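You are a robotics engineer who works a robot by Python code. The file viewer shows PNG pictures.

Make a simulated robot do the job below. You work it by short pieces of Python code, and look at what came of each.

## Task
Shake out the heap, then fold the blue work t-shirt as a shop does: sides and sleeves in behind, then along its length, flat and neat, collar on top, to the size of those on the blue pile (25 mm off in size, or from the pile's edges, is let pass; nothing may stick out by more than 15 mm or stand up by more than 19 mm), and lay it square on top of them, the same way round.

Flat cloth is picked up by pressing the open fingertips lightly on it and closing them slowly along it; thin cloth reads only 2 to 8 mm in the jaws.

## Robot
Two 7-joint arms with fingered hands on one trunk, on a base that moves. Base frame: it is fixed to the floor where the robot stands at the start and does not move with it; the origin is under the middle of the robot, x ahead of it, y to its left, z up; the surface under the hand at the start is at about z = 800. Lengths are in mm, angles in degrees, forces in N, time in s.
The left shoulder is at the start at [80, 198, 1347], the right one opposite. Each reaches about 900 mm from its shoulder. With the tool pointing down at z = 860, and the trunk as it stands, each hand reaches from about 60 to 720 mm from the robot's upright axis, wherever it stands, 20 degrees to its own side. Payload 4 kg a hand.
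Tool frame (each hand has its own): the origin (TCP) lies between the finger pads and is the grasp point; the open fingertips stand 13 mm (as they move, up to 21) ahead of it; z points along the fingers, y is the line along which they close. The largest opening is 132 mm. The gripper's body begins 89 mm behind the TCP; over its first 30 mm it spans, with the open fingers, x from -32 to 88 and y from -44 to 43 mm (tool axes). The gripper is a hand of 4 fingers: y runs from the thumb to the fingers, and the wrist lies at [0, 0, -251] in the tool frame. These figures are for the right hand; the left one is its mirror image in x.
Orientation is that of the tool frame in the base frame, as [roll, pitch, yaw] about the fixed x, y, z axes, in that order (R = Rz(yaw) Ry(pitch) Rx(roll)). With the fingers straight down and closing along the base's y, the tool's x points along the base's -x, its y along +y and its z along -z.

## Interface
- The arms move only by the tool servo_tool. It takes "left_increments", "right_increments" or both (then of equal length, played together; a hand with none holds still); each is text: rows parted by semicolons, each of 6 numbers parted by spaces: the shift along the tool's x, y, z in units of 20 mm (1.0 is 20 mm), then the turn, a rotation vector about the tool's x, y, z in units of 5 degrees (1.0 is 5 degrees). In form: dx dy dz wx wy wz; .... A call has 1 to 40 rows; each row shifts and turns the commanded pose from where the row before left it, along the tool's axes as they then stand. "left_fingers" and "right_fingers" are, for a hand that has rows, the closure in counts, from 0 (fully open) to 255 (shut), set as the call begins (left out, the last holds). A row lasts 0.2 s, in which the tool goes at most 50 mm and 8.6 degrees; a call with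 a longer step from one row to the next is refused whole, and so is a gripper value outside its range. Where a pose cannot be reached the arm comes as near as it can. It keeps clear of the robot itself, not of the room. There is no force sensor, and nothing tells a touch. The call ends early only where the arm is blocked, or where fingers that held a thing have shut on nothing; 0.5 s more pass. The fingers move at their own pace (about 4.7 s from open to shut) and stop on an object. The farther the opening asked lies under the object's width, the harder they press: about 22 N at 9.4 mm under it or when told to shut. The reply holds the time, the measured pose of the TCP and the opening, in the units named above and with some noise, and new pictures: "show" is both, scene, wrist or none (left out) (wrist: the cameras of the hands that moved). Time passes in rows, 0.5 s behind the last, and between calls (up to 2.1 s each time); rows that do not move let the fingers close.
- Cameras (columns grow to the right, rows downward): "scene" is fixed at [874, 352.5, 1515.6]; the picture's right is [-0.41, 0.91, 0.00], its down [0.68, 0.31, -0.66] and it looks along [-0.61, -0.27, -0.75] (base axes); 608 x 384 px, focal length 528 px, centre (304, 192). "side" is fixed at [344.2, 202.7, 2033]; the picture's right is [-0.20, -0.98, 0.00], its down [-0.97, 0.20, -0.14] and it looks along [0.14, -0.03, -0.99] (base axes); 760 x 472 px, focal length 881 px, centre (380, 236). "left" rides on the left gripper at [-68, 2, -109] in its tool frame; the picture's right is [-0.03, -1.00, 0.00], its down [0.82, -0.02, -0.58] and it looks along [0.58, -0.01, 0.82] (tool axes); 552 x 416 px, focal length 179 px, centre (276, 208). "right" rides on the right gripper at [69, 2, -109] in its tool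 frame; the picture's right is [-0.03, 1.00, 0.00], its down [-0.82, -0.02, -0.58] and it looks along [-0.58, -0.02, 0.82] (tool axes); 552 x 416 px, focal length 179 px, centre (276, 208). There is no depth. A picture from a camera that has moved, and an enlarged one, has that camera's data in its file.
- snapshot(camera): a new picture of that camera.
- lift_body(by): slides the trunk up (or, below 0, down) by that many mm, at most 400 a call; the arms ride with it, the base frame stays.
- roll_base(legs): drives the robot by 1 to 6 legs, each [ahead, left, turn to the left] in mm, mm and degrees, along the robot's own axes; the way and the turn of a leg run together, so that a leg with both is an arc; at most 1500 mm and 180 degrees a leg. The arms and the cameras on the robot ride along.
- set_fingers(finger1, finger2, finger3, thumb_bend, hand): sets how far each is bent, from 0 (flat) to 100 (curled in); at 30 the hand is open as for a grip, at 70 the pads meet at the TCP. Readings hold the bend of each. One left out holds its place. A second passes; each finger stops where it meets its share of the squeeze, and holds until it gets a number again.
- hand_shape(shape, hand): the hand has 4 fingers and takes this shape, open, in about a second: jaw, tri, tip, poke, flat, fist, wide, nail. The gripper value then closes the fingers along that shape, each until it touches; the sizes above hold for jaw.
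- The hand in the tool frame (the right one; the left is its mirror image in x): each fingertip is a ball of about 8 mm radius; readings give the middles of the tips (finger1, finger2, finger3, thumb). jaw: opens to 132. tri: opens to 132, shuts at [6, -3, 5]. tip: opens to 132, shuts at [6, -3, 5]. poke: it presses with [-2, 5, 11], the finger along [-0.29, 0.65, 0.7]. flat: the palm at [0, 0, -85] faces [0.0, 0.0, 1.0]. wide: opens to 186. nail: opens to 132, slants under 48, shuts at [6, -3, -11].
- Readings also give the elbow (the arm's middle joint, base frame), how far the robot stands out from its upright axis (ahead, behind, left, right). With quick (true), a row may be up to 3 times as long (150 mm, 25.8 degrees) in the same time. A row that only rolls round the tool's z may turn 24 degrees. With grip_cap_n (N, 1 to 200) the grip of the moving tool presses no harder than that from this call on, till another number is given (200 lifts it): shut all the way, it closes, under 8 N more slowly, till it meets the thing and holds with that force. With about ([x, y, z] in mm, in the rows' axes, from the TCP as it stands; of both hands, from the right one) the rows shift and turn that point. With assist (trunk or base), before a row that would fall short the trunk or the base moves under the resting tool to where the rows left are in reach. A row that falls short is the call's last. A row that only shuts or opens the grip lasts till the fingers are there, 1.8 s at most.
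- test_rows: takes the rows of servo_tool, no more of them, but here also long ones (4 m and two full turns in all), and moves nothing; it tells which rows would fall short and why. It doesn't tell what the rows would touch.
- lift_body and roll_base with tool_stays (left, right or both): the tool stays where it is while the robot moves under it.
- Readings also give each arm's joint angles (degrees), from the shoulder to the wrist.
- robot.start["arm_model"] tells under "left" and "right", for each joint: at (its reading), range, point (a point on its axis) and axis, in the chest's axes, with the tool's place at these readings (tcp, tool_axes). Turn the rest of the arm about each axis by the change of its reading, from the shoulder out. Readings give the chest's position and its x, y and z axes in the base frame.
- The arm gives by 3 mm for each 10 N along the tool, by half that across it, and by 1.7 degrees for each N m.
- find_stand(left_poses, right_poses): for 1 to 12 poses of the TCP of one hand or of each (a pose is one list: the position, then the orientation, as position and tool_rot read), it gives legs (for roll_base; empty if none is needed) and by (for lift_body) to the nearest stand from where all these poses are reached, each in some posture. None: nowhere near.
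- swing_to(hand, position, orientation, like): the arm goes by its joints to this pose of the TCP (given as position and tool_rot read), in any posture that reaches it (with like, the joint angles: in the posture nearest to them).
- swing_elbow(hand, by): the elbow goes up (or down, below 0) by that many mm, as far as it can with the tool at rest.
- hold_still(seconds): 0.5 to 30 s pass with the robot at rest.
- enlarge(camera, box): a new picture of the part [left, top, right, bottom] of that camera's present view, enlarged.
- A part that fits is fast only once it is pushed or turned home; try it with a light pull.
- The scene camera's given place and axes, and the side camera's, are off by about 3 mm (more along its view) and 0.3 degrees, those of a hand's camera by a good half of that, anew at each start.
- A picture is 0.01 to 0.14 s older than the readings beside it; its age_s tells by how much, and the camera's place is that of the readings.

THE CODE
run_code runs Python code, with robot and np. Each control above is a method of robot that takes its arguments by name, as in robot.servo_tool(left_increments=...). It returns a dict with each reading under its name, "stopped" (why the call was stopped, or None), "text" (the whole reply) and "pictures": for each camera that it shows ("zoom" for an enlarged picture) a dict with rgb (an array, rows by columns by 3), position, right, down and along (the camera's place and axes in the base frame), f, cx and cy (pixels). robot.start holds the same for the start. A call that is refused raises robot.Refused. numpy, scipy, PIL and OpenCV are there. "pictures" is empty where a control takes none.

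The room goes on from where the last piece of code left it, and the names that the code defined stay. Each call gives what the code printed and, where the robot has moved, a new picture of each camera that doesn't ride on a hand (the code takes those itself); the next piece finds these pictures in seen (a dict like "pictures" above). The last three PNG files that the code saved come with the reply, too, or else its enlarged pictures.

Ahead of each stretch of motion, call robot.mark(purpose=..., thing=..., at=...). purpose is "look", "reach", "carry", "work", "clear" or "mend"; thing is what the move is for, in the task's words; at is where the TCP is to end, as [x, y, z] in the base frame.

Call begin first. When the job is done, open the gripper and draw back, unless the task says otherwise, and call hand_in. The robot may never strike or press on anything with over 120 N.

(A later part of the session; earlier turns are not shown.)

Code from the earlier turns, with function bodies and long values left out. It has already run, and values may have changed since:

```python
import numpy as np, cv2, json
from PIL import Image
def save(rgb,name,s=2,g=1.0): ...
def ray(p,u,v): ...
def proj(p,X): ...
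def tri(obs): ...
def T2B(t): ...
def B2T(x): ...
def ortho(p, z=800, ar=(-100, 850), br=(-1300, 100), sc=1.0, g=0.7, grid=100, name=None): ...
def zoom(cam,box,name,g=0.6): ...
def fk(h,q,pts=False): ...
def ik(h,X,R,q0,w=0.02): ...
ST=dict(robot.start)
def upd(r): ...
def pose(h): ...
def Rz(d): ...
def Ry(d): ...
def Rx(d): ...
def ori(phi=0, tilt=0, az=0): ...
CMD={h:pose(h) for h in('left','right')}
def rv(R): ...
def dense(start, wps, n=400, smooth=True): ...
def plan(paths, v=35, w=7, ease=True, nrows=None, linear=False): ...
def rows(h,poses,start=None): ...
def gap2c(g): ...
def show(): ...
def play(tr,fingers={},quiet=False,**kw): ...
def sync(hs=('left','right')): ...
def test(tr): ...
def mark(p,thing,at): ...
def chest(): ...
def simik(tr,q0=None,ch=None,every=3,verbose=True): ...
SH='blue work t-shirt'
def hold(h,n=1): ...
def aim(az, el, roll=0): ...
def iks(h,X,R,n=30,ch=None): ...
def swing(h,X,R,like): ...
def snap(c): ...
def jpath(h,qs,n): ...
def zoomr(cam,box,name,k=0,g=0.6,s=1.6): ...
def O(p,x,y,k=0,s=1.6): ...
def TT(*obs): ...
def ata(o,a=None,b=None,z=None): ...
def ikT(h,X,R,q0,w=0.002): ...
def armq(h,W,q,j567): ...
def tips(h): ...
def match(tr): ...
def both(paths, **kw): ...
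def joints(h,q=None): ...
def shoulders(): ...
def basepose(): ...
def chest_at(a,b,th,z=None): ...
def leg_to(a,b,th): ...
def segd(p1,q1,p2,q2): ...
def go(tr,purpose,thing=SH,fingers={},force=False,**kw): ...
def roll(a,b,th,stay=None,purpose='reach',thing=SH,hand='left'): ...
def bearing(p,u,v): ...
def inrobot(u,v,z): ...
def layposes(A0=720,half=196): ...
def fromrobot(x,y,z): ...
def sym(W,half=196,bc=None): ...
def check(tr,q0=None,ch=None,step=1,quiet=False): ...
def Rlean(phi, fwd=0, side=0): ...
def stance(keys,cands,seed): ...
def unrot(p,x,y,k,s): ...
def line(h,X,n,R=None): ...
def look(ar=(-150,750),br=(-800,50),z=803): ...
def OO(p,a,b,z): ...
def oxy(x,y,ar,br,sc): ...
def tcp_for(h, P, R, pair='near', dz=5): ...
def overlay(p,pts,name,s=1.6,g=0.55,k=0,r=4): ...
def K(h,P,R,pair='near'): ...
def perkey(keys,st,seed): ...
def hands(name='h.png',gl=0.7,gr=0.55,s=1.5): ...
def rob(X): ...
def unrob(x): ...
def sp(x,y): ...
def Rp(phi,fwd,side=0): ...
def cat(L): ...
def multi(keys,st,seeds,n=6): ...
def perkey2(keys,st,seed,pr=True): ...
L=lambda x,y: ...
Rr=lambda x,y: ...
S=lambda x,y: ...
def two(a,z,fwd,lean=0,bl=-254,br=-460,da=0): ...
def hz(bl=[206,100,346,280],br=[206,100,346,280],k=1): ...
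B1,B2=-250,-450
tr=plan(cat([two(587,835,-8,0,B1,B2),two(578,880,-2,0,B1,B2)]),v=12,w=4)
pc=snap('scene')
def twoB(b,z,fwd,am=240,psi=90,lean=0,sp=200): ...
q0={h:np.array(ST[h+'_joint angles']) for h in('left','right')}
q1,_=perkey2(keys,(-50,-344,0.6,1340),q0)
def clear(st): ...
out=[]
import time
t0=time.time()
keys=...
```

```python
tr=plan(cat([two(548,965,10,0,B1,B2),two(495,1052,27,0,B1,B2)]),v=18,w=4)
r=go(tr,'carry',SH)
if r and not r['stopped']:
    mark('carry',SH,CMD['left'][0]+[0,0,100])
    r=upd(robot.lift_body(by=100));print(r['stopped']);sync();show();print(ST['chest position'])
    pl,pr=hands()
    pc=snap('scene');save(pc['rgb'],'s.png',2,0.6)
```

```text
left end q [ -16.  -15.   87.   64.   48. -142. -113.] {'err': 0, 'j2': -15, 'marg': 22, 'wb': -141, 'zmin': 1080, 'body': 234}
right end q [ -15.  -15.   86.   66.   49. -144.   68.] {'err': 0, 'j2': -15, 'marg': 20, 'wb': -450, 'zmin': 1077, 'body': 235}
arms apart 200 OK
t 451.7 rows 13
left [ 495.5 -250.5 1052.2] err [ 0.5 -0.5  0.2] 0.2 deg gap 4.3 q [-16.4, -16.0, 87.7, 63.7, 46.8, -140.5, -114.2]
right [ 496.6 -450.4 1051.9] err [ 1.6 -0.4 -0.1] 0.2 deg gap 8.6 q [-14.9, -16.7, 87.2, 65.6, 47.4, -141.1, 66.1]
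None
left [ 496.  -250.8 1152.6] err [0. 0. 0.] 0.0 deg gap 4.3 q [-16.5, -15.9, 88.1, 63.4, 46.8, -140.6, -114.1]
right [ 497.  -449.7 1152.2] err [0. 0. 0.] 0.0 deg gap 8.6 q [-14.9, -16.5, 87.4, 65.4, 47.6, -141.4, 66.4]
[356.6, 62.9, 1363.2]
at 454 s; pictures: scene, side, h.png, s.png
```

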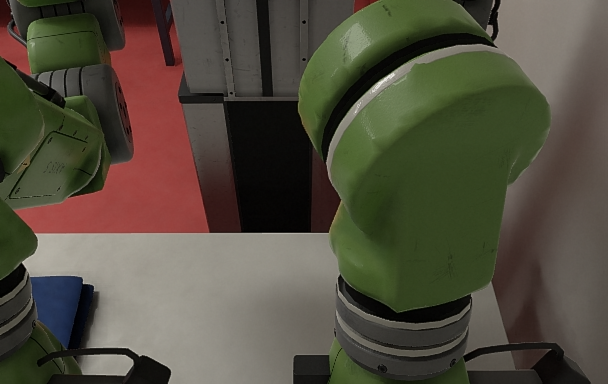

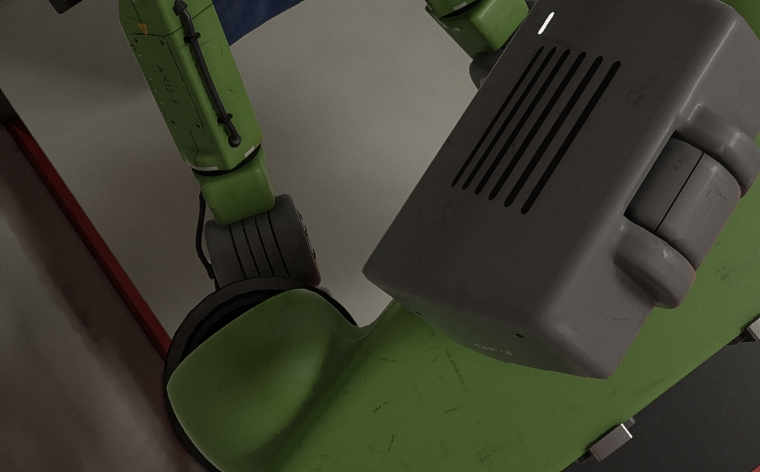

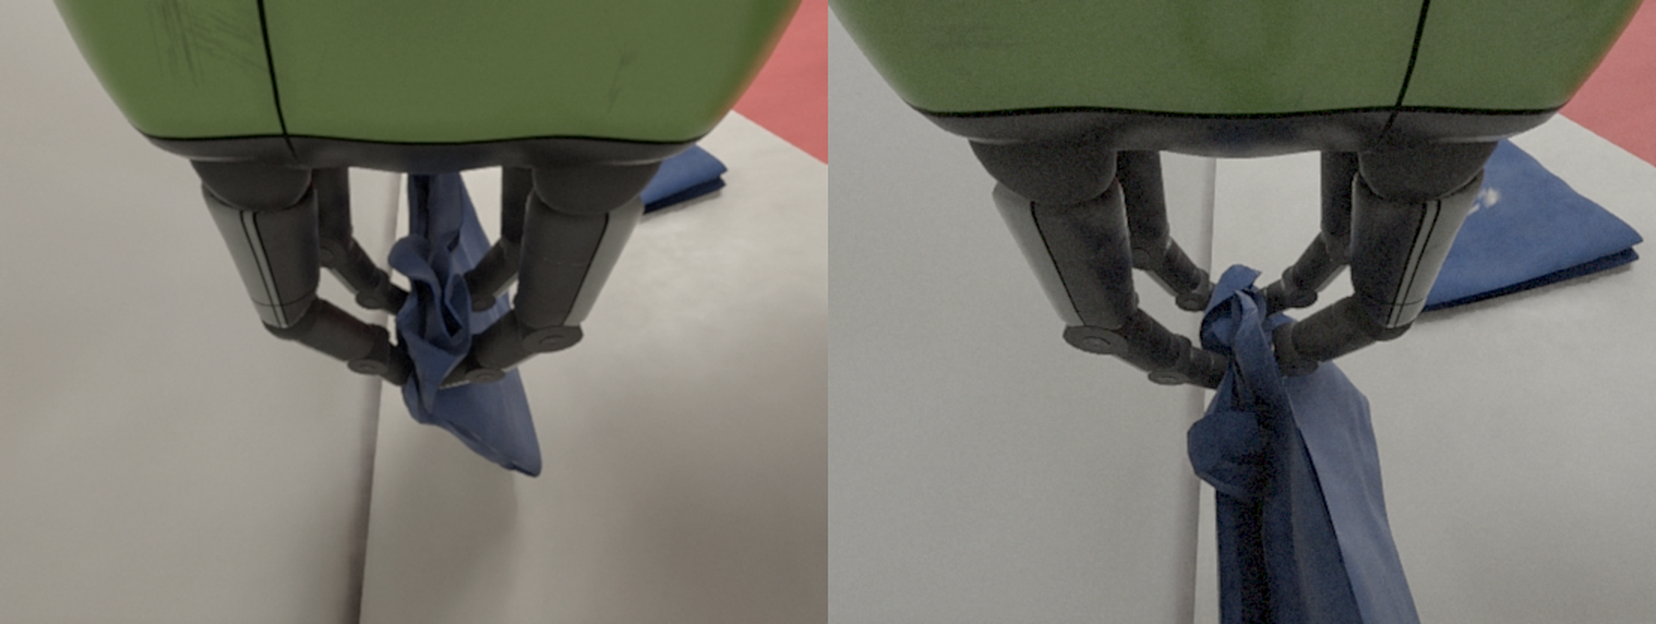

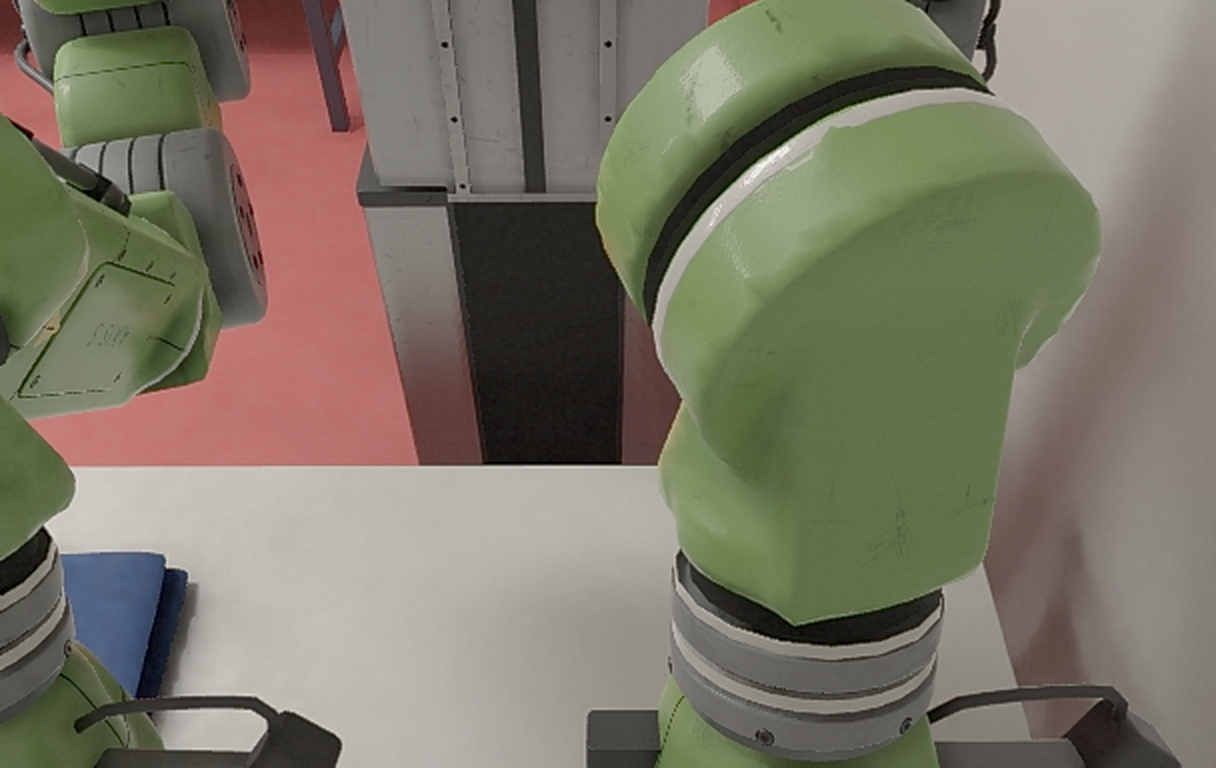

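```python
print('scene cam',B2T(np.array(pc['position'])))
print('fold corner',ata(O(pl,535,474,2,1.5),a=495),ata(O(pl,535,474,2,1.5),b=-215))
STD=(-140,-1268,49)
leg=leg_to(*STD);print(leg)
a0,b0,t0=basepose()
for f in np.linspace(0,1,11):
    dt=leg[2]*f;k=np.sinc(np.radians(dt)/2/np.pi);d=Rz(t0+dt/2)@np.array([leg[0],leg[1],0])*f*k
    st=(a0+d[0],b0+d[1],t0+dt);hm=np.array([st[0],st[1],0])+Rz(st[2])@np.array([546,-10,0])
    print(np.round(st),clear(st),hm.round())
```

```text
scene cam [ 544.1 -296.  1515.6]
fold corner [ 495.  -219.3  775.3] [ 489.1 -215.   831.1]
[-483.5, -825.4, 48.4]
[ -50. -344.    1.] (945, 104) [ 496. -348.    0.]
[ -94. -429.    5.] (868, 137) [ 451. -387.    0.]
[-131. -517.   10.] (787, 162) [ 408. -430.    0.]
[-160. -608.   15.] (702, 180) [ 370. -476.    0.]
[-181. -702.   20.] (615, 190) [ 336. -525.    0.]
[-194. -796.   25.] (525, 192) [ 306. -576.    0.]
[-199. -892.   30.] (435, 185) [ 280. -630.    0.]
[-196. -987.   34.] (343, 171) [ 259. -687.    0.]
[ -186. -1082.    39.] (251, 149) [ 243. -744.    0.]
[ -167. -1176.    44.] (160, 119) [ 232. -803.    0.]
[ -140. -1268.    49.] (69, 82) [ 226. -862.    0.]
at 454 s; pictures: none, as the robot has not moved
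```

```python
r=roll(*STD,purpose='carry',thing=SH)
print(ST['chest position'])
pl,pr=hands()
pc=snap('scene');save(pc['rgb'],'s.png',2,0.6)
ps=snap('side');ortho(ps,836,(-60,480),(-1050,-500),1.6,0.55,grid=50,name='o.png');
```

```text
leg [-483.5, -825.4, 48.4] stopped None base [ -160.9 -1261.7    48.2] t 459.6
left [ 136.8 -791.2 1151.7] err [-359.2 -540.4   -0.9] 47.7 deg gap 4.3 q [-16.4, -16.0, 88.0, 63.5, 46.8, -140.6, -114.2]
right [ 285.6 -924.8 1151.7] err [-211.4 -475.1   -0.5] 47.6 deg gap 8.6 q [-14.9, -16.6, 87.3, 65.5, 47.5, -141.4, 66.4]
[629.4, -811.7, 1363.1]
at 461 s; pictures: scene, side, h.png, s.png, o.png
```

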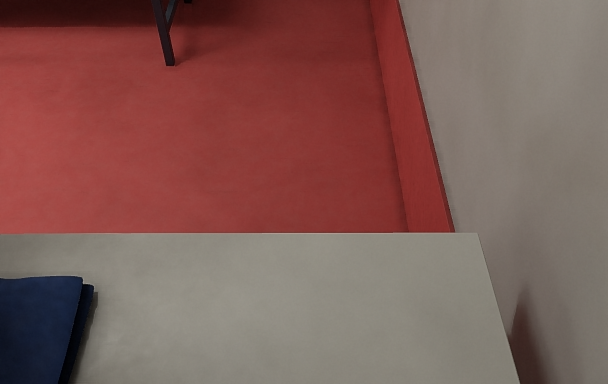

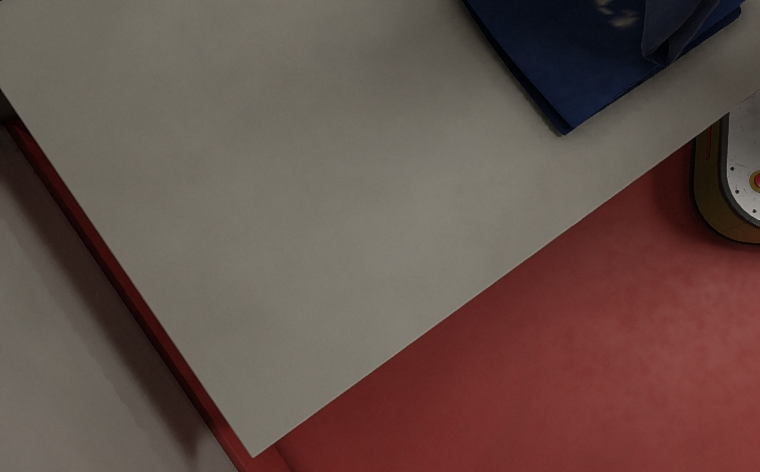

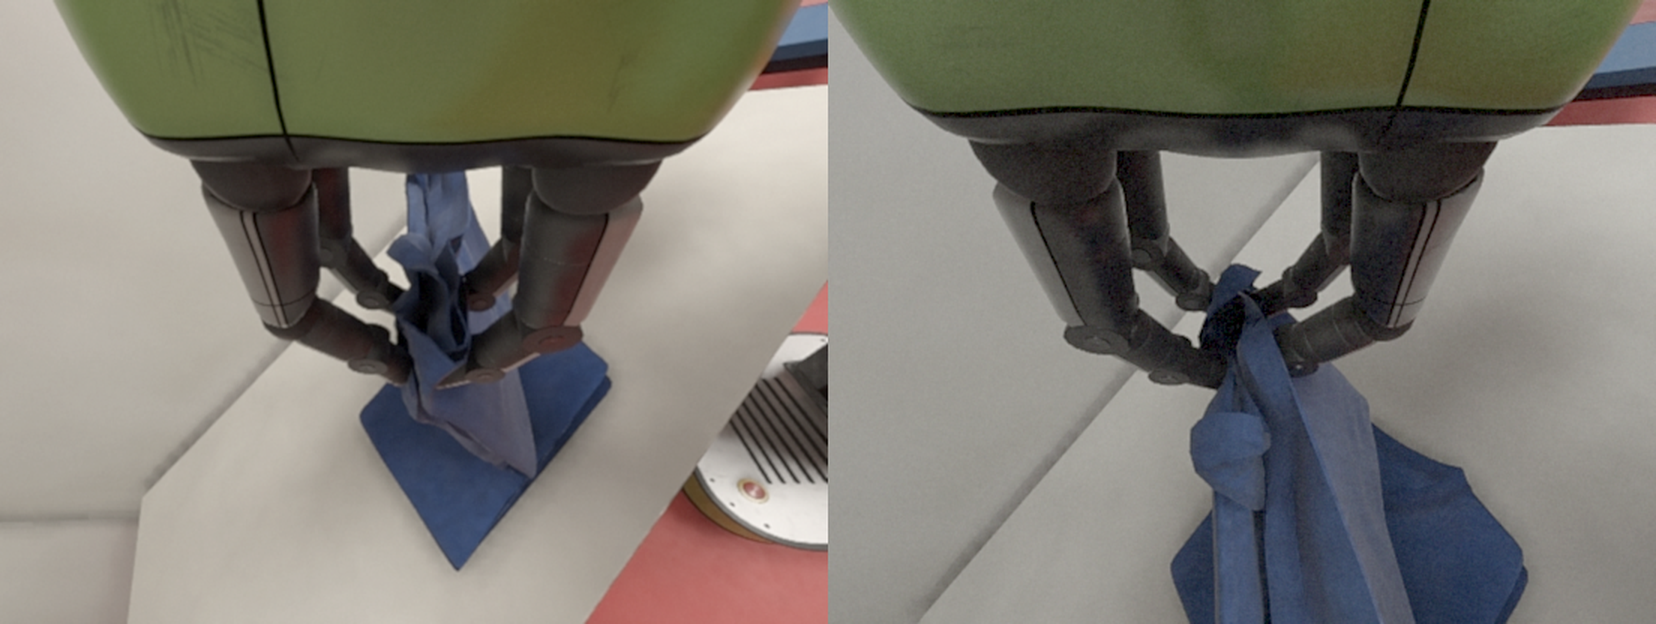

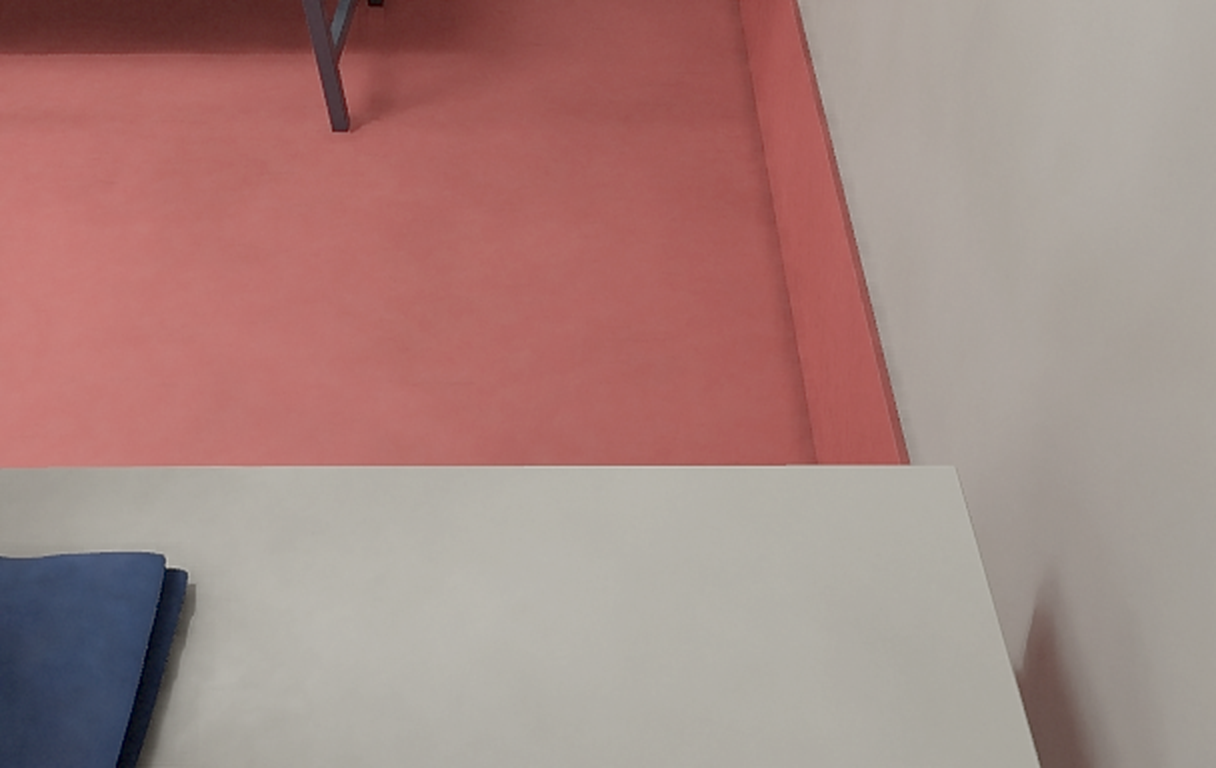

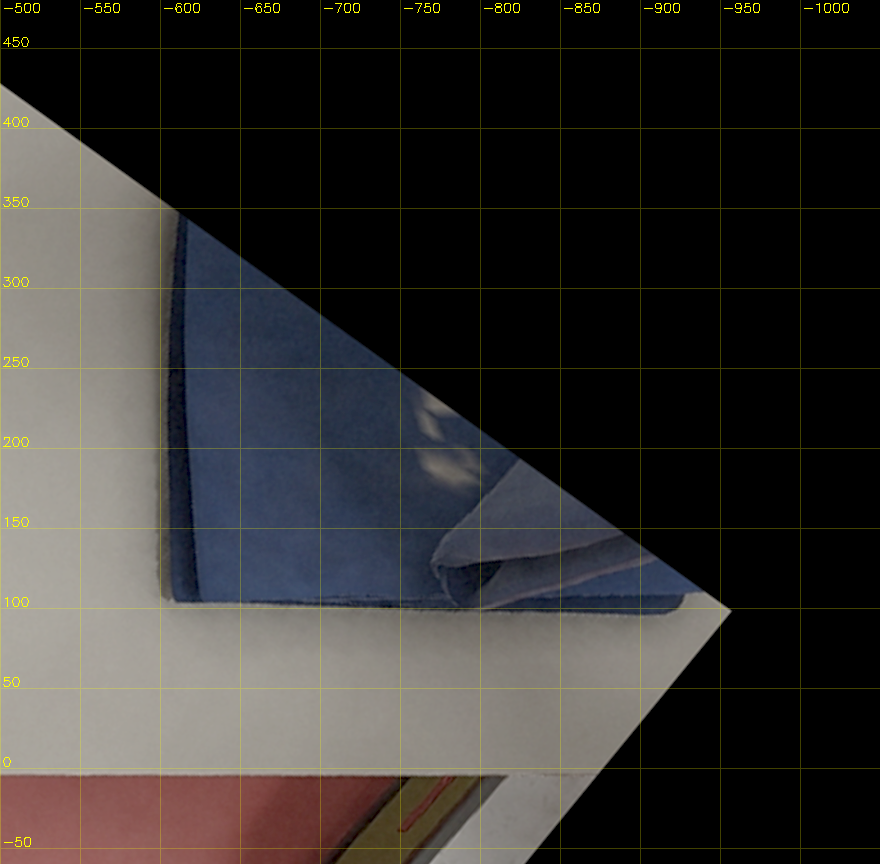

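```python
zs=robot.enlarge(camera='side',box=[540,0,760,150])['pictures']['zoom'];save(zs['rgb'],'s.png',1.6,0.42)
zl=robot.enlarge(camera='left',box=[130,20,330,210])['pictures']['zoom'];save(np.rot90(zl['rgb'],2),'zl.png',2,0.6)
a=ortho(pl,830,(50,430),(-1020,-570),1.8,0.6,grid=50);b=ortho(pr,830,(50,430),(-1020,-570),1.8,0.5,grid=50)
Image.fromarray(np.hstack([a,b])).save('o.png')
```

```text
at 461 s; pictures: s.png, zl.png, o.png
```

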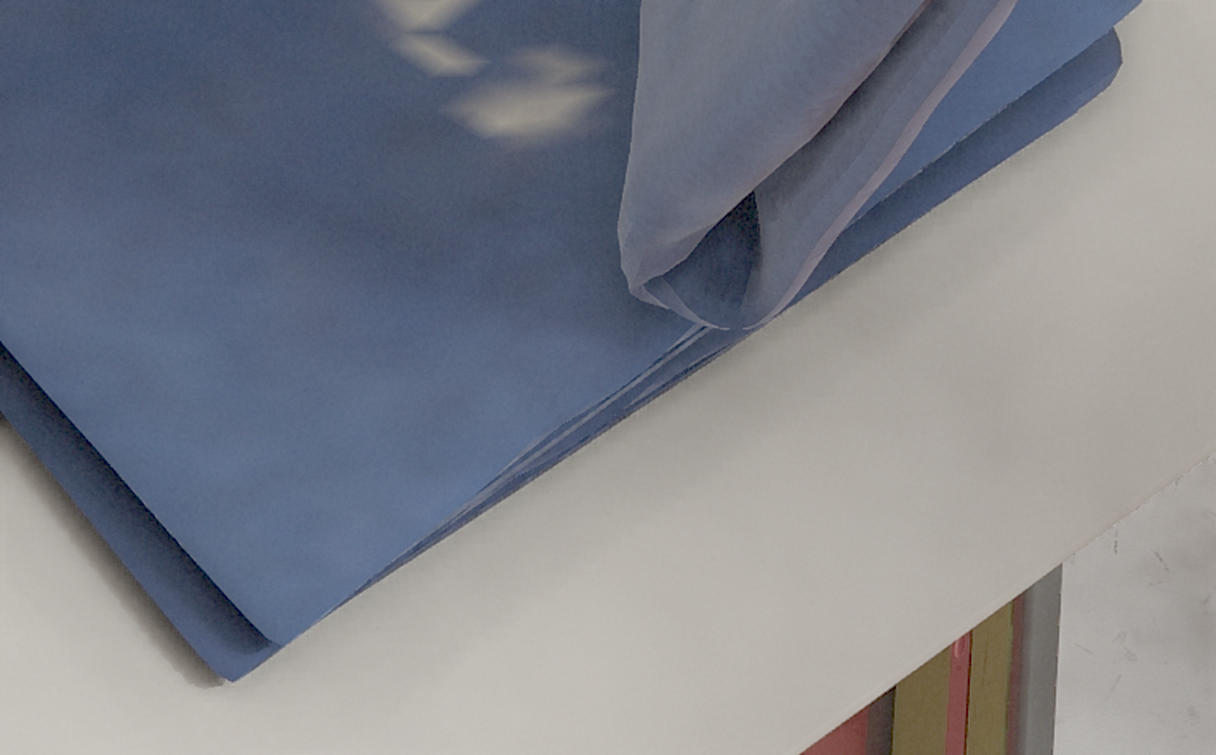

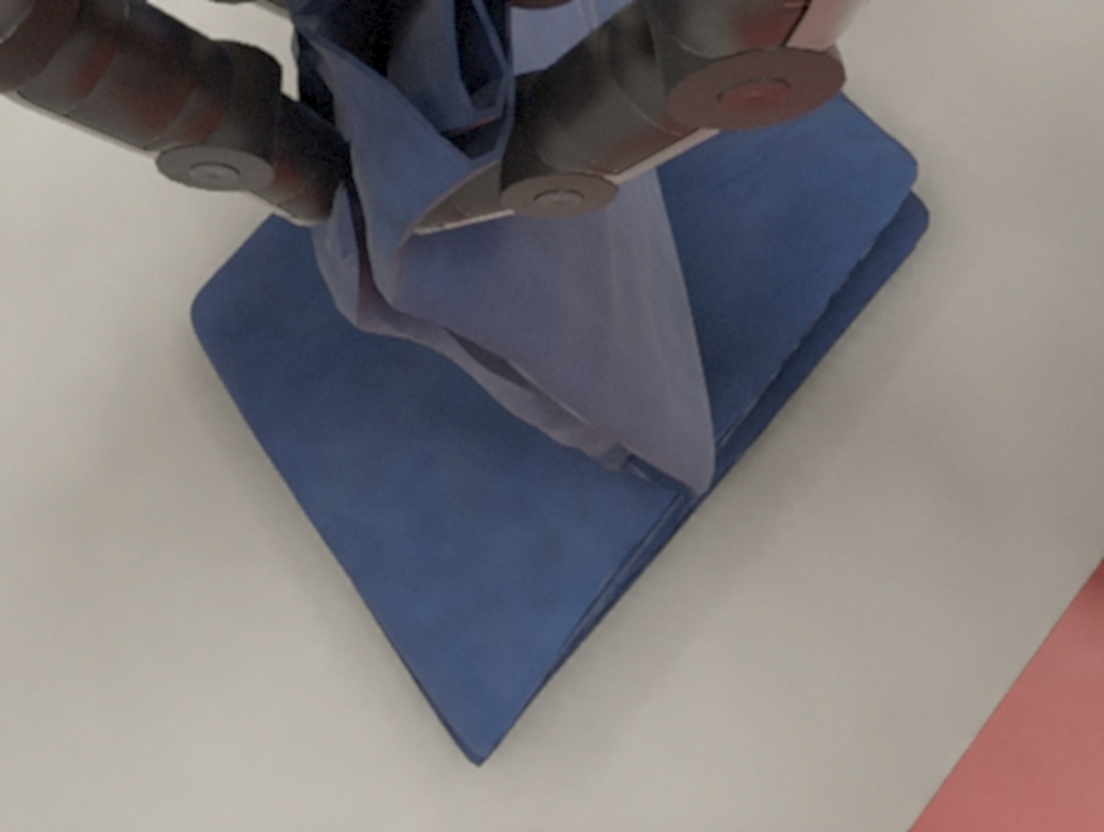

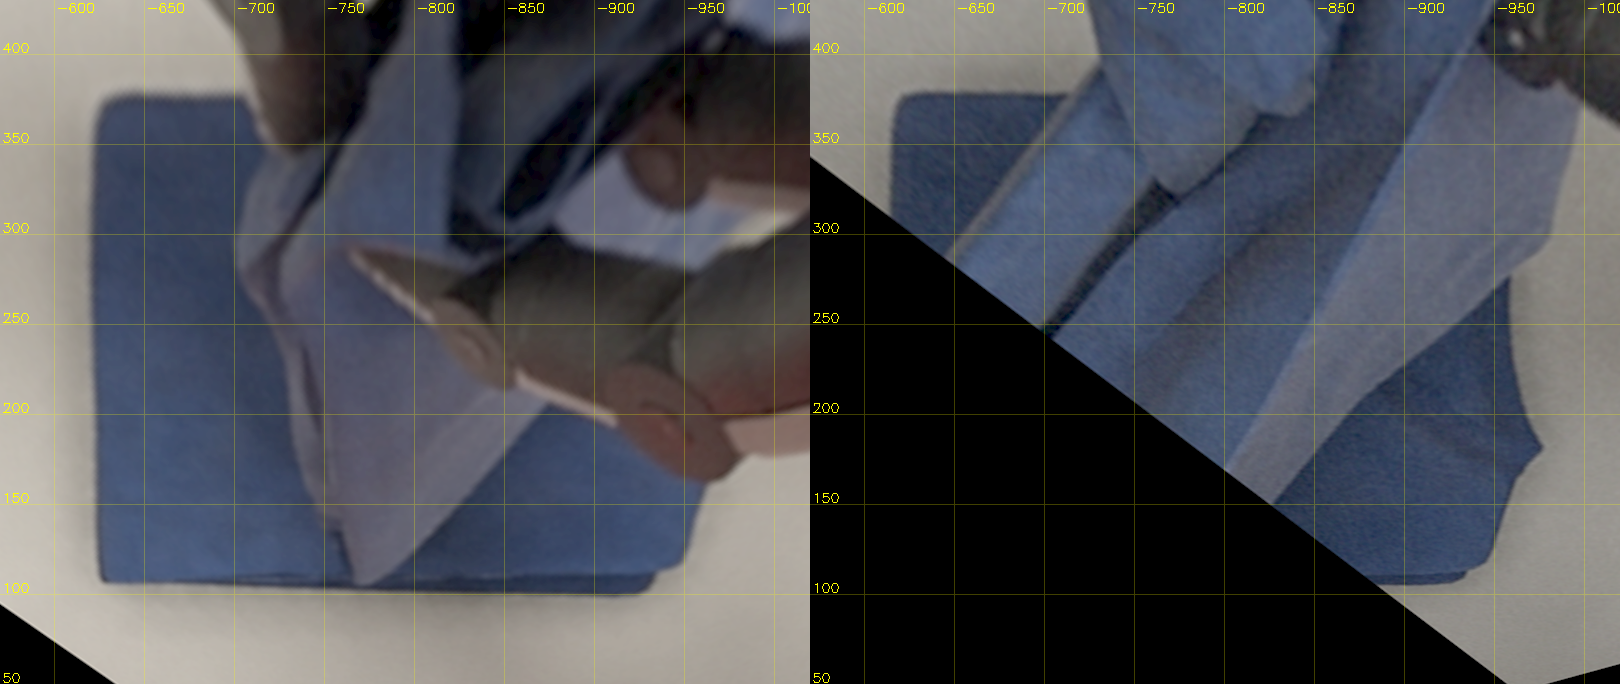

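```python
print(TT(O(zs,750,328),O(zl,702,493,2,2)),TT(O(zs,634,292),O(zl,615,468,2,2)))
print('pile corner',TT(O(zs,280,645),O(zl,480,757,2,2)),TT(O(zs,232,682),O(zl,479,765,2,2)))
print(tips('left'),tips('right'))
bp=basepose();q0={h:np.array(ST[h+'_joint angles']) for h in('left','right')}
for bb,f in[(-625,38),(-615,40)]:
    keys=cat([twoB(-760,1155,34,222,68),twoB(bb,1155,f,238),twoB(bb,1110,f,238),twoB(-720,1020,32),twoB(-820,930,26),twoB(-900,865,18,244),twoB(-965,870,8,244)])
    perkey2(keys,(bp[0],bp[1],bp[2],1363),q0)
```

```text
(array([  97.7, -771.5,  873.6]), [[-1.2, -1.9], [-1.1, -1.3]]) (array([ 125.2, -754. ,  870.6]), [[-1.7, -3.6], [-1.6, -2.1]])
pile corner (array([ 106.5, -628.9,  829.7]), [[-1.8, -2.8], [-1.3, -2.1]]) (array([ 107.8, -618.6,  808.1]), [[-1.9, -2.8], [-1.3, -2.0]])
[[ 119.  -784.2 1143.5]
 [ 143.7 -809.9 1143.3]
 [ 155.7 -798.4 1150. ]
 [ 130.5 -772.  1151.3]] [[ 280.1 -904.6 1153. ]
 [ 303.4 -932.5 1149.4]
 [ 293.5 -943.7 1143. ]
 [ 267.1 -916.4 1144.9]]
(np.float64(-160.9046749933684), np.float64(-1261.6724359219704), np.float64(48.199999999999996), 1363) 199/0/238/33/-6 177/0/268/41/16 177/0/263/47/12 170/0/243/45/-2 161/0/242/48/-12 152/0/247/51/-13 149/0/251/44/-17 [ -38.  -17.   64.   51.   32. -118.  -61.] [   1.    4.   35.   63.   46. -119.   -1.]
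(np.float64(-160.9046749933684), np.float64(-1261.6724359219704), np.float64(48.199999999999996), 1363) 199/0/238/33/-6 177/0/269/44/16 177/0/263/50/12 170/0/243/45/-2 161/0/242/48/-12 152/0/247/51/-14 149/0/251/44/-17 [ -38.  -17.   64.   50.   32. -118.  -61.] [   1.    5.   34.   64.   46. -119.   -1.]
at 461 s; pictures: none, as the robot has not moved
```

```python
for fe in(35,45,55,62):
  for zt in(1363,1300):
    ze=836+max(24,55*np.sin(np.radians(fe))-30*np.cos(np.radians(fe))+14)
    keys=cat([twoB(-760,1155,34,222,68),twoB(-605,1155,42,236),twoB(-612,1110,42,236),twoB(-720,1030,42,239),twoB(-820,940,(42+fe)/2,243),twoB(-890,ze,fe,246),twoB(-930,ze,fe-5,246),twoB(-975,ze+15,fe-20,246)])
    print(fe,round(ze),end=' ');perkey2(keys,(bp[0],bp[1],bp[2],zt),q0)
```

```text
35 860 (np.float64(-160.9046749933684), np.float64(-1261.6724359219704), np.float64(48.199999999999996), 1363) 199/0/238/33/-6 177/0/269/47/16 177/0/261/52/11 168/0/241/51/-5 154/0/247/51/-13 140/0/251/56/-12 134/0/248/51/-13 140/0/247/44/-16 [ -44.  -17.   61.   54.   26. -120.  -56.] [   4.    0.   32.   73.   50. -116.   -6.]
35 860 (np.float64(-160.9046749933684), np.float64(-1261.6724359219704), np.float64(48.199999999999996), 1300) 200/0/245/23/0 178/0/279/40/22 177/0/269/44/16 171/0/243/41/-3 158/0/247/41/-14 143/0/254/45/-15 139/0/246/40/-17 144/0/245/32/-19 [ -44.  -20.   73.   53.   32. -131.  -51.] [   4.   -1.   40.   75.   58. -130.    5.]
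45 868 (np.float64(-160.9046749933684), np.float64(-1261.6724359219704), np.float64(48.199999999999996), 1363) 199/0/238/33/-6 177/0/269/47/16 177/0/261/52/11 168/0/241/51/-5 151/0/248/53/-13 131/0/246/55/-10 124/0/240/50/-12 129/0/238/42/-16 [ -50.  -16.   59.   55.   16. -121.  -50.] [   9.   -4.   30.   80.   54. -109.  -13.]
45 868 (np.float64(-160.9046749933684), np.float64(-1261.6724359219704), np.float64(48.199999999999996), 1300) 200/0/245/23/0 178/0/279/40/22 177/0/269/44/16 171/0/243/41/-3 155/0/249/44/-14 133/0/245/46/-15 128/0/239/40/-16 136/0/237/31/-19 [ -50.  -19.   70.   55.   23. -132.  -47.] [   9.   -5.   38.   83.   61. -122.   -3.]
55 878 (np.float64(-160.9046749933684), np.float64(-1261.6724359219704), np.float64(48.199999999999996), 1363) 199/0/238/33/-6 177/0/269/47/16 177/0/261/52/11 168/0/241/51/-5 148/0/250/55/-13 123/0/240/53/-8 113/0/233/47/-9 117/0/231/40/-14 [ -55.  -14.   56.   55.    8. -124.  -45.] [  13.   -7.   28.   85.   60. -102.  -21.]
55 878 (np.float64(-160.9046749933684), np.float64(-1261.6724359219704), np.float64(48.199999999999996), 1300) 200/0/245/23/0 178/0/279/40/22 177/0/269/44/16 171/0/243/41/-3 152/0/251/46/-14 123/0/239/45/-13 117/0/233/38/-14 126/0/229/29/-17 [ -55.  -17.   66.   56.   14. -134.  -43.] [  13.   -8.   35.   89.   66. -114.  -10.]
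62 884 (np.float64(-160.9046749933684), np.float64(-1261.6724359219704), np.float64(48.199999999999996), 1363) 199/0/238/33/-6 177/0/269/47/16 177/0/261/52/11 168/0/241/51/-5 145/0/250/56/-13 119/0/236/52/-6 107/0/229/46/-7 108/0/227/38/-12 [ -58.  -12.   53.   55.    2. -126.  -42.] [ 16.  -9.  25.  88.  65. -97. -27.]
62 884 (np.float64(-160.9046749933684), np.float64(-1261.6724359219704), np.float64(48.199999999999996), 1300) 200/0/245/23/0 178/0/279/40/22 177/0/269/44/16 171/0/243/41/-3 149/0/252/48/-15 117/0/235/45/-11 109/0/229/37/-12 117/0/225/28/-15 [ -58.  -16.   63.   56.    8. -136.  -41.] [  16.  -10.   32.   92.   69. -108.  -16.]
at 461 s; pictures: none, as the robot has not moved
```

```python
def twoB(b,z,fwd,am=240,psi=90,lean=0,sp=200,leanr=None,db=0):
    d=Rz(psi)@np.array([0,sp/2,0]);c=np.array([am,b,z],float)
    return {'left':(c+d+[0,db,0],Rz(psi)@Rp(90,fwd,-lean)),'right':(c-d,Rz(psi)@Rp(-90,fwd,lean if leanr is None else leanr))}
for fe in(50,58):
  for ll,lr in[(8,8),(12,4),(14,0),(12,12)]:
    ze=836+max(24,55*np.sin(np.radians(fe))-30*np.cos(np.radians(fe))+14)
    keys=cat([twoB(-760,1155,34,222,68),twoB(-605,1155,42,236),twoB(-612,1110,42,236),twoB(-720,1030,42,239,90,ll*.3,200,lr*.3),twoB(-820,940,(42+fe)/2,243,90,ll*.7,200,lr*.7),twoB(-890,ze,fe,246,90,ll,200,lr),twoB(-930,ze,fe-5,246,90,ll,200,lr),twoB(-975,ze+15,fe-20,246,90,ll,200,lr)])
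    print(fe,ll,lr,round(ze),end=' ');perkey2(keys,(round(bp[0]),round(bp[1]),48.2,1363),q0)
```

```text
50 8 8 873 (-161, -1262, 48.2, 1363) 199/0/238/33/-6 177/0/269/47/16 177/0/261/52/11 183/0/240/53/-7 179/0/251/61/-18 162/0/239/57/-17 149/0/235/53/-18 155/0/236/50/-22 [ -53.  -22.   57.   65.    7. -113.  -54.] [  14.   -1.   29.   75.   66. -113.  -16.]
50 12 4 873 (-161, -1262, 48.2, 1363) 199/0/238/33/-6 177/0/269/47/16 177/0/261/52/11 184/0/240/54/-8 183/0/252/65/-20 170/0/239/57/-20 157/0/236/53/-21 162/0/237/54/-25 [ -53.  -26.   56.   69.    4. -108.  -57.] [  12.   -3.   29.   79.   62. -109.  -17.]
50 14 0 873 (-161, -1262, 48.2, 1363) 199/0/238/33/-6 177/0/269/47/16 177/0/261/52/11 183/0/239/55/-9 182/0/252/66/-21 170/0/240/57/-22 159/0/237/53/-23 163/0/235/54/-27 [ -53.  -27.   55.   71.    3. -105.  -58.] [  11.   -6.   29.   83.   57. -105.  -17.]
50 12 12 873 (-161, -1262, 48.2, 1363) 199/0/238/33/-6 177/0/269/47/16 177/0/261/52/11 191/0/240/54/-8 192/0/252/65/-20 179/0/239/57/-20 165/0/236/53/-21 169/0/237/47/-25 [ -53.  -26.   56.   69.    4. -108.  -57.] [  15.    2.   29.   71.   71. -117.  -16.]
58 8 8 881 (-161, -1262, 48.2, 1363) 199/0/238/33/-6 177/0/269/47/16 177/0/261/52/11 183/0/240/53/-7 175/0/252/62/-18 154/0/236/54/-15 139/0/231/49/-16 141/0/231/49/-20 [ -57.  -21.   54.   64.   -1. -115.  -50.] [  17.   -3.   27.   79.   71. -109.  -23.]
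58 12 4 881 (-161, -1262, 48.2, 1363) 199/0/238/33/-6 177/0/269/47/16 177/0/261/52/11 184/0/240/54/-8 180/0/250/66/-20 162/0/237/54/-18 147/0/233/49/-19 148/0/233/49/-23 [ -57.  -24.   53.   69.   -3. -110.  -53.] [  16.   -6.   27.   83.   67. -104.  -23.]
58 14 0 881 (-161, -1262, 48.2, 1363) 199/0/238/33/-6 177/0/269/47/16 177/0/261/52/11 183/0/239/55/-9 179/0/250/68/-21 163/0/238/54/-20 150/0/234/49/-21 151/0/229/49/-25 [ -57.  -25.   53.   71.   -5. -107.  -54.] [  15.   -8.   27.   86.   62. -100.  -23.]
58 12 12 881 (-161, -1262, 48.2, 1363) 199/0/238/33/-6 177/0/269/47/16 177/0/261/52/11 191/0/240/54/-8 188/0/250/66/-20 172/0/237/54/-18 154/0/233/49/-19 154/0/233/49/-23 [ -57.  -24.   53.   69.   -3. -110.  -53.] [  18.   -0.   27.   74.   76. -113.  -22.]
at 461 s; pictures: none, as the robot has not moved
```

```python
tr=plan(cat([twoB(-745,1160,34,226,70),twoB(-640,1158,40,235,87),twoB(-610,1150,42,236)]),v=16,w=3.5)
r=go(tr,'carry',SH)
print(ST['chest position'],tips('left'),tips('right'))
pl,pr=hands()
zs=robot.enlarge(camera='side',box=[400,0,700,190])['pictures']['zoom'];save(zs['rgb'],'s.png',1.6,0.42)
zc=robot.enlarge(camera='scene',box=[0,100,250,384])['pictures']['zoom'];save(zc['rgb'],'c.png',1.6,0.5)
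```

```text
left end q [ -11.   14.   62.   49.    7. -117. -100.] {'err': 0, 'j2': -15, 'marg': 24, 'wb': -610, 'zmin': 1337, 'body': 233}
right end q [-14.  64.  15.  26.  42. -80.  -6.] {'err': 0, 'j2': -15, 'marg': 23, 'wb': -610, 'zmin': 1181, 'body': 235}
arms apart 178 OK
t 466.5 rows 23
left [ 136.6 -610.6 1149.9] err [ 0.6 -0.6 -0.1] 0.1 deg gap 4.3 q [-11.4, 13.2, 63.4, 48.6, 6.8, -117.6, -99.4]
right [ 335.9 -611.2 1151.1] err [-0.1 -1.2  1.1] 0.1 deg gap 8.6 q [-14.0, 61.0, 19.9, 25.9, 42.9, -81.7, -5.1]
[630.7, -810.4, 1359.2] [[ 118.7 -615.1 1140.2]
 [ 154.3 -617.2 1139.4]
 [ 155.3 -602.9 1150.2]
 [ 120.1 -601.7 1152.5]] [[ 318.2 -600.7 1155.2]
 [ 354.3 -604.5 1150.5]
 [ 354.5 -617.3 1140.5]
 [ 316.6 -615.5 1143. ]]
at 467 s; pictures: scene, side, h.png, s.png, c.png
```

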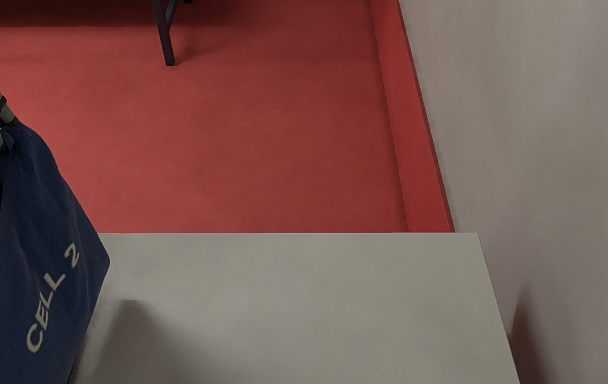

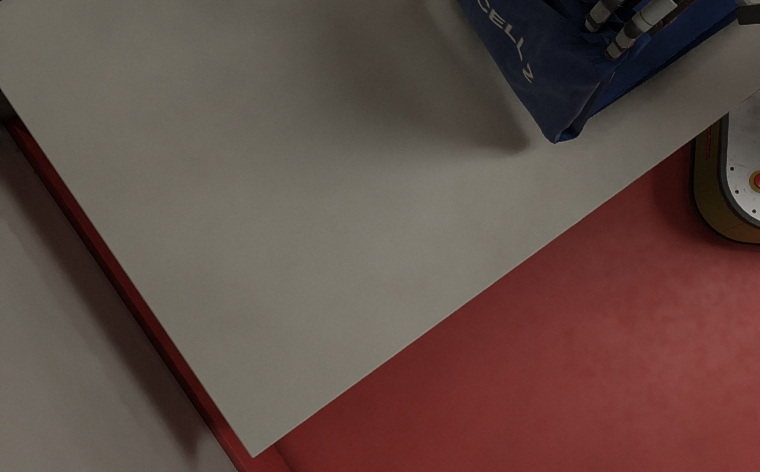

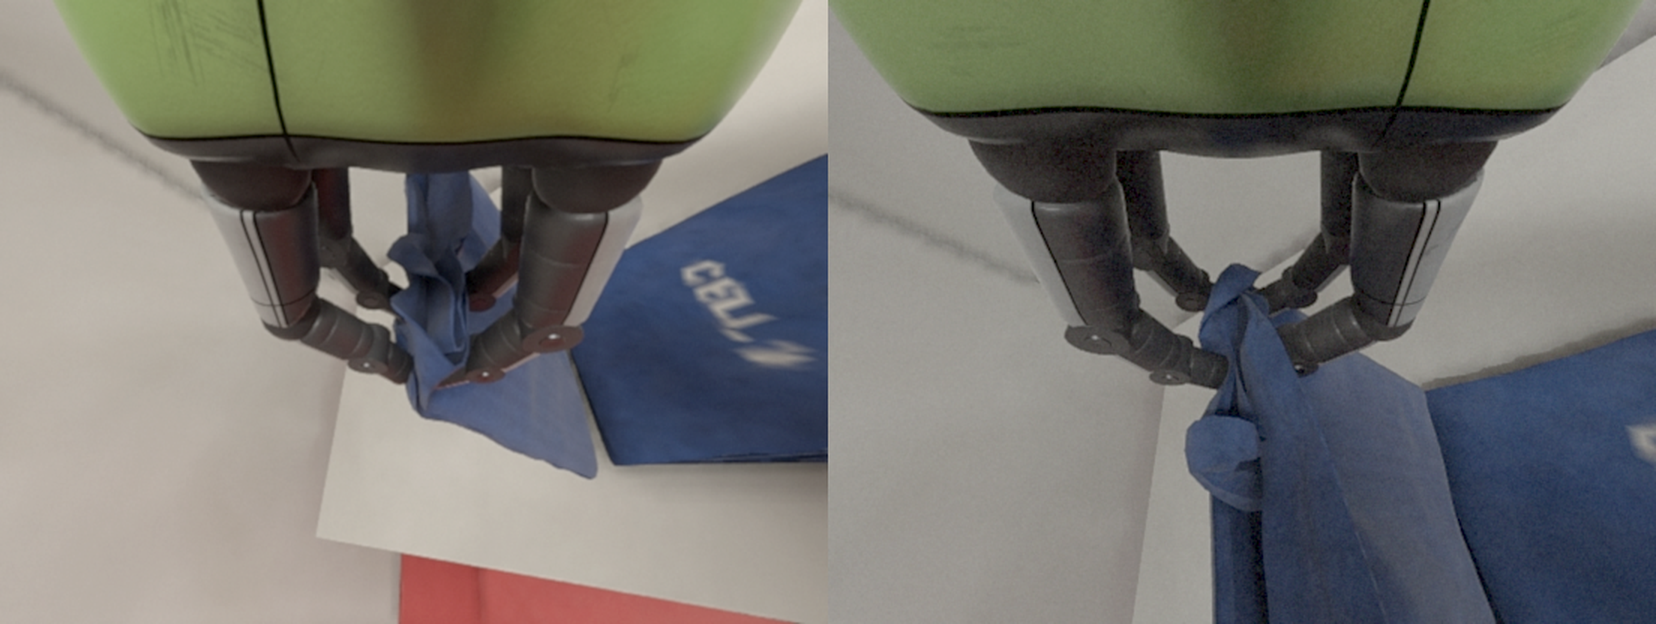

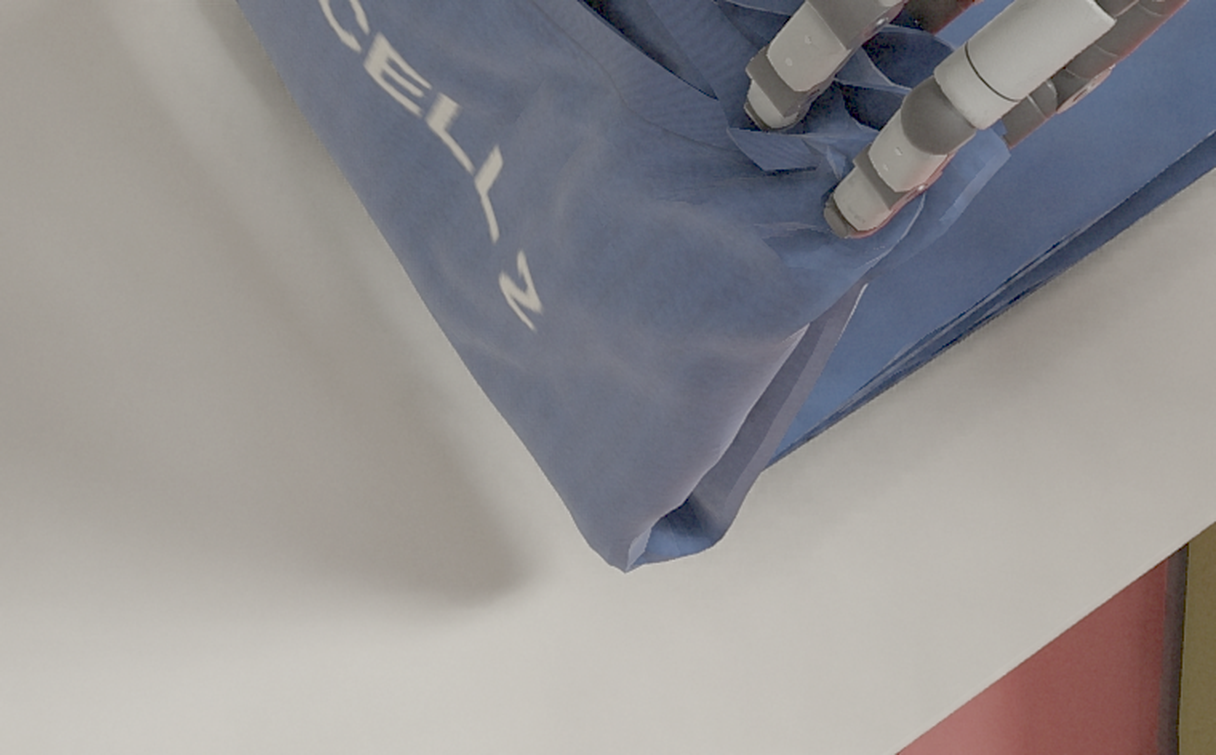

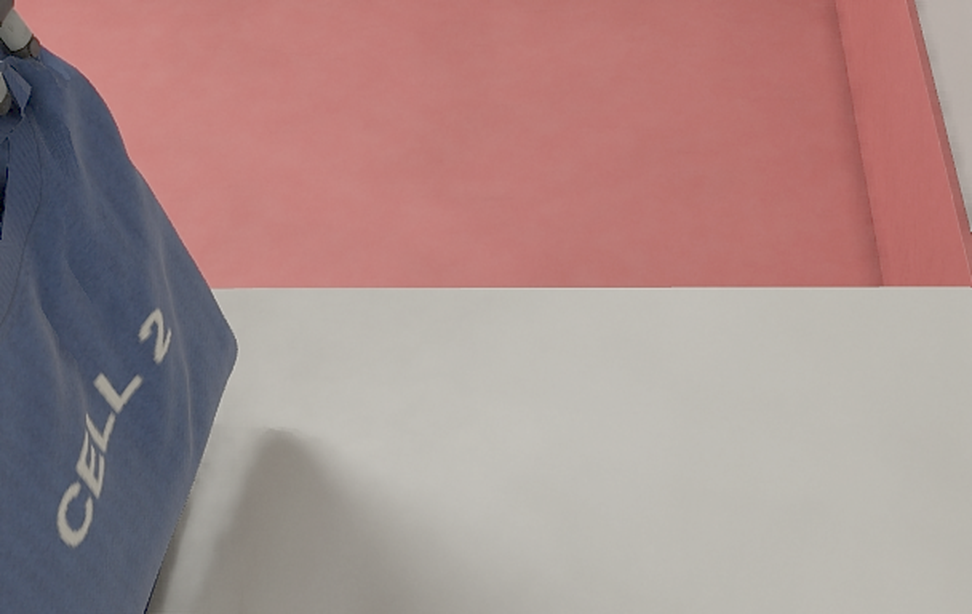

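```python
print(TT(O(zs,620,565),O(zc,237,347)))
print(TT(O(zs,720,541),O(pl,594,476,2,1.5)))
print('fold line (side) at z=868',[ata(O(zs,x,y),z=868).round() for x,y in[(240,0),(350,185),(460,360),(570,510)]])
print('fold line (scene) at z=868',[ata(O(zc,x,y),z=868).round() for x,y in[(150,605),(190,495),(225,390)]])
print('far corner',ata(O(pr,1422-828,390,2,1.5),z=870))
```

```text
(array([ 103.2, -582.3,  866.3]), [[1.6, -1.6], [1.2, 0.1]])
(array([  91.1, -609.2,  880.3]), [[-2.9, -3.7], [-0.7, -2.0]])
fold line (side) at z=868 [array([ 342., -596.,  868.]), array([ 265., -587.,  868.]), array([ 193., -580.,  868.]), array([ 128., -578.,  868.])]
fold line (scene) at z=868 [array([ 283., -589.,  868.]), array([ 214., -585.,  868.]), array([ 138., -582.,  868.])]
far corner [ 367.7 -635.6  870. ]
at 467 s; pictures: none, as the robot has not moved
```

```python
def L(b,z,f,am,k,**kw): return twoB(b,z,f,am,90,11*k,200,4*k,**kw)
keys=cat([L(-620,1133,42,238,0),L(-632,1116,42,238,0),L(-660,1092,42,239,0.05),L(-727,1033,44,240,.3),L(-802,962,48,243,.65),L(-855,910,52,245,.9),L(-876,888,54,246,1)])
tr=plan(keys,v=15,w=4)
r=go(tr,'carry',SH)
print(ST['chest position'],tips('left'),tips('right'))
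pl,pr=hands()
zs=robot.enlarge(camera='side',box=[440,0,760,190])['pictures']['zoom']
ortho(zs,845,(50,400),(-980,-560),2.6,0.42,grid=20,name='o.png')
zc=robot.enlarge(camera='scene',box=[0,220,170,384])['pictures']['zoom'];save(zc['rgb'],'c.png',1.6,0.45)
```

```text
left end q [-49. -22.  48.  65. -25. -96. -61.] {'err': 0, 'j2': -23, 'marg': 47, 'wb': -612, 'zmin': 1033, 'body': 240}
right end q [ 10.  -3.  29.  66.  70. -77. -42.] {'err': 0, 'j2': -3, 'marg': 77, 'wb': -612, 'zmin': 1035, 'body': 242}
arms apart 170 OK
t 473.3 rows 27
left [ 146.8 -877.4  888.2] err [ 0.8 -1.4  0.2] 0.3 deg gap 4.3 q [-49.3, -22.6, 48.8, 64.0, -25.1, -95.5, -60.6]
right [ 347.  -876.9  888.8] err [ 1.  -0.9  0.8] 0.3 deg gap 8.3 q [9.8, -3.8, 31.7, 64.4, 69.8, -76.2, -42.5]
[631.0, -813.6, 1359.2] [[ 130.1 -877.2  875.7]
 [ 164.8 -884.6  878.7]
 [ 166.1 -873.   892.3]
 [ 131.4 -866.7  890.6]] [[ 329.1 -868.4  895.8]
 [ 364.7 -868.3  889. ]
 [ 365.2 -879.   877.4]
 [ 327.5 -880.4  880.8]]
at 475 s; pictures: scene, side, h.png, o.png, c.png
```

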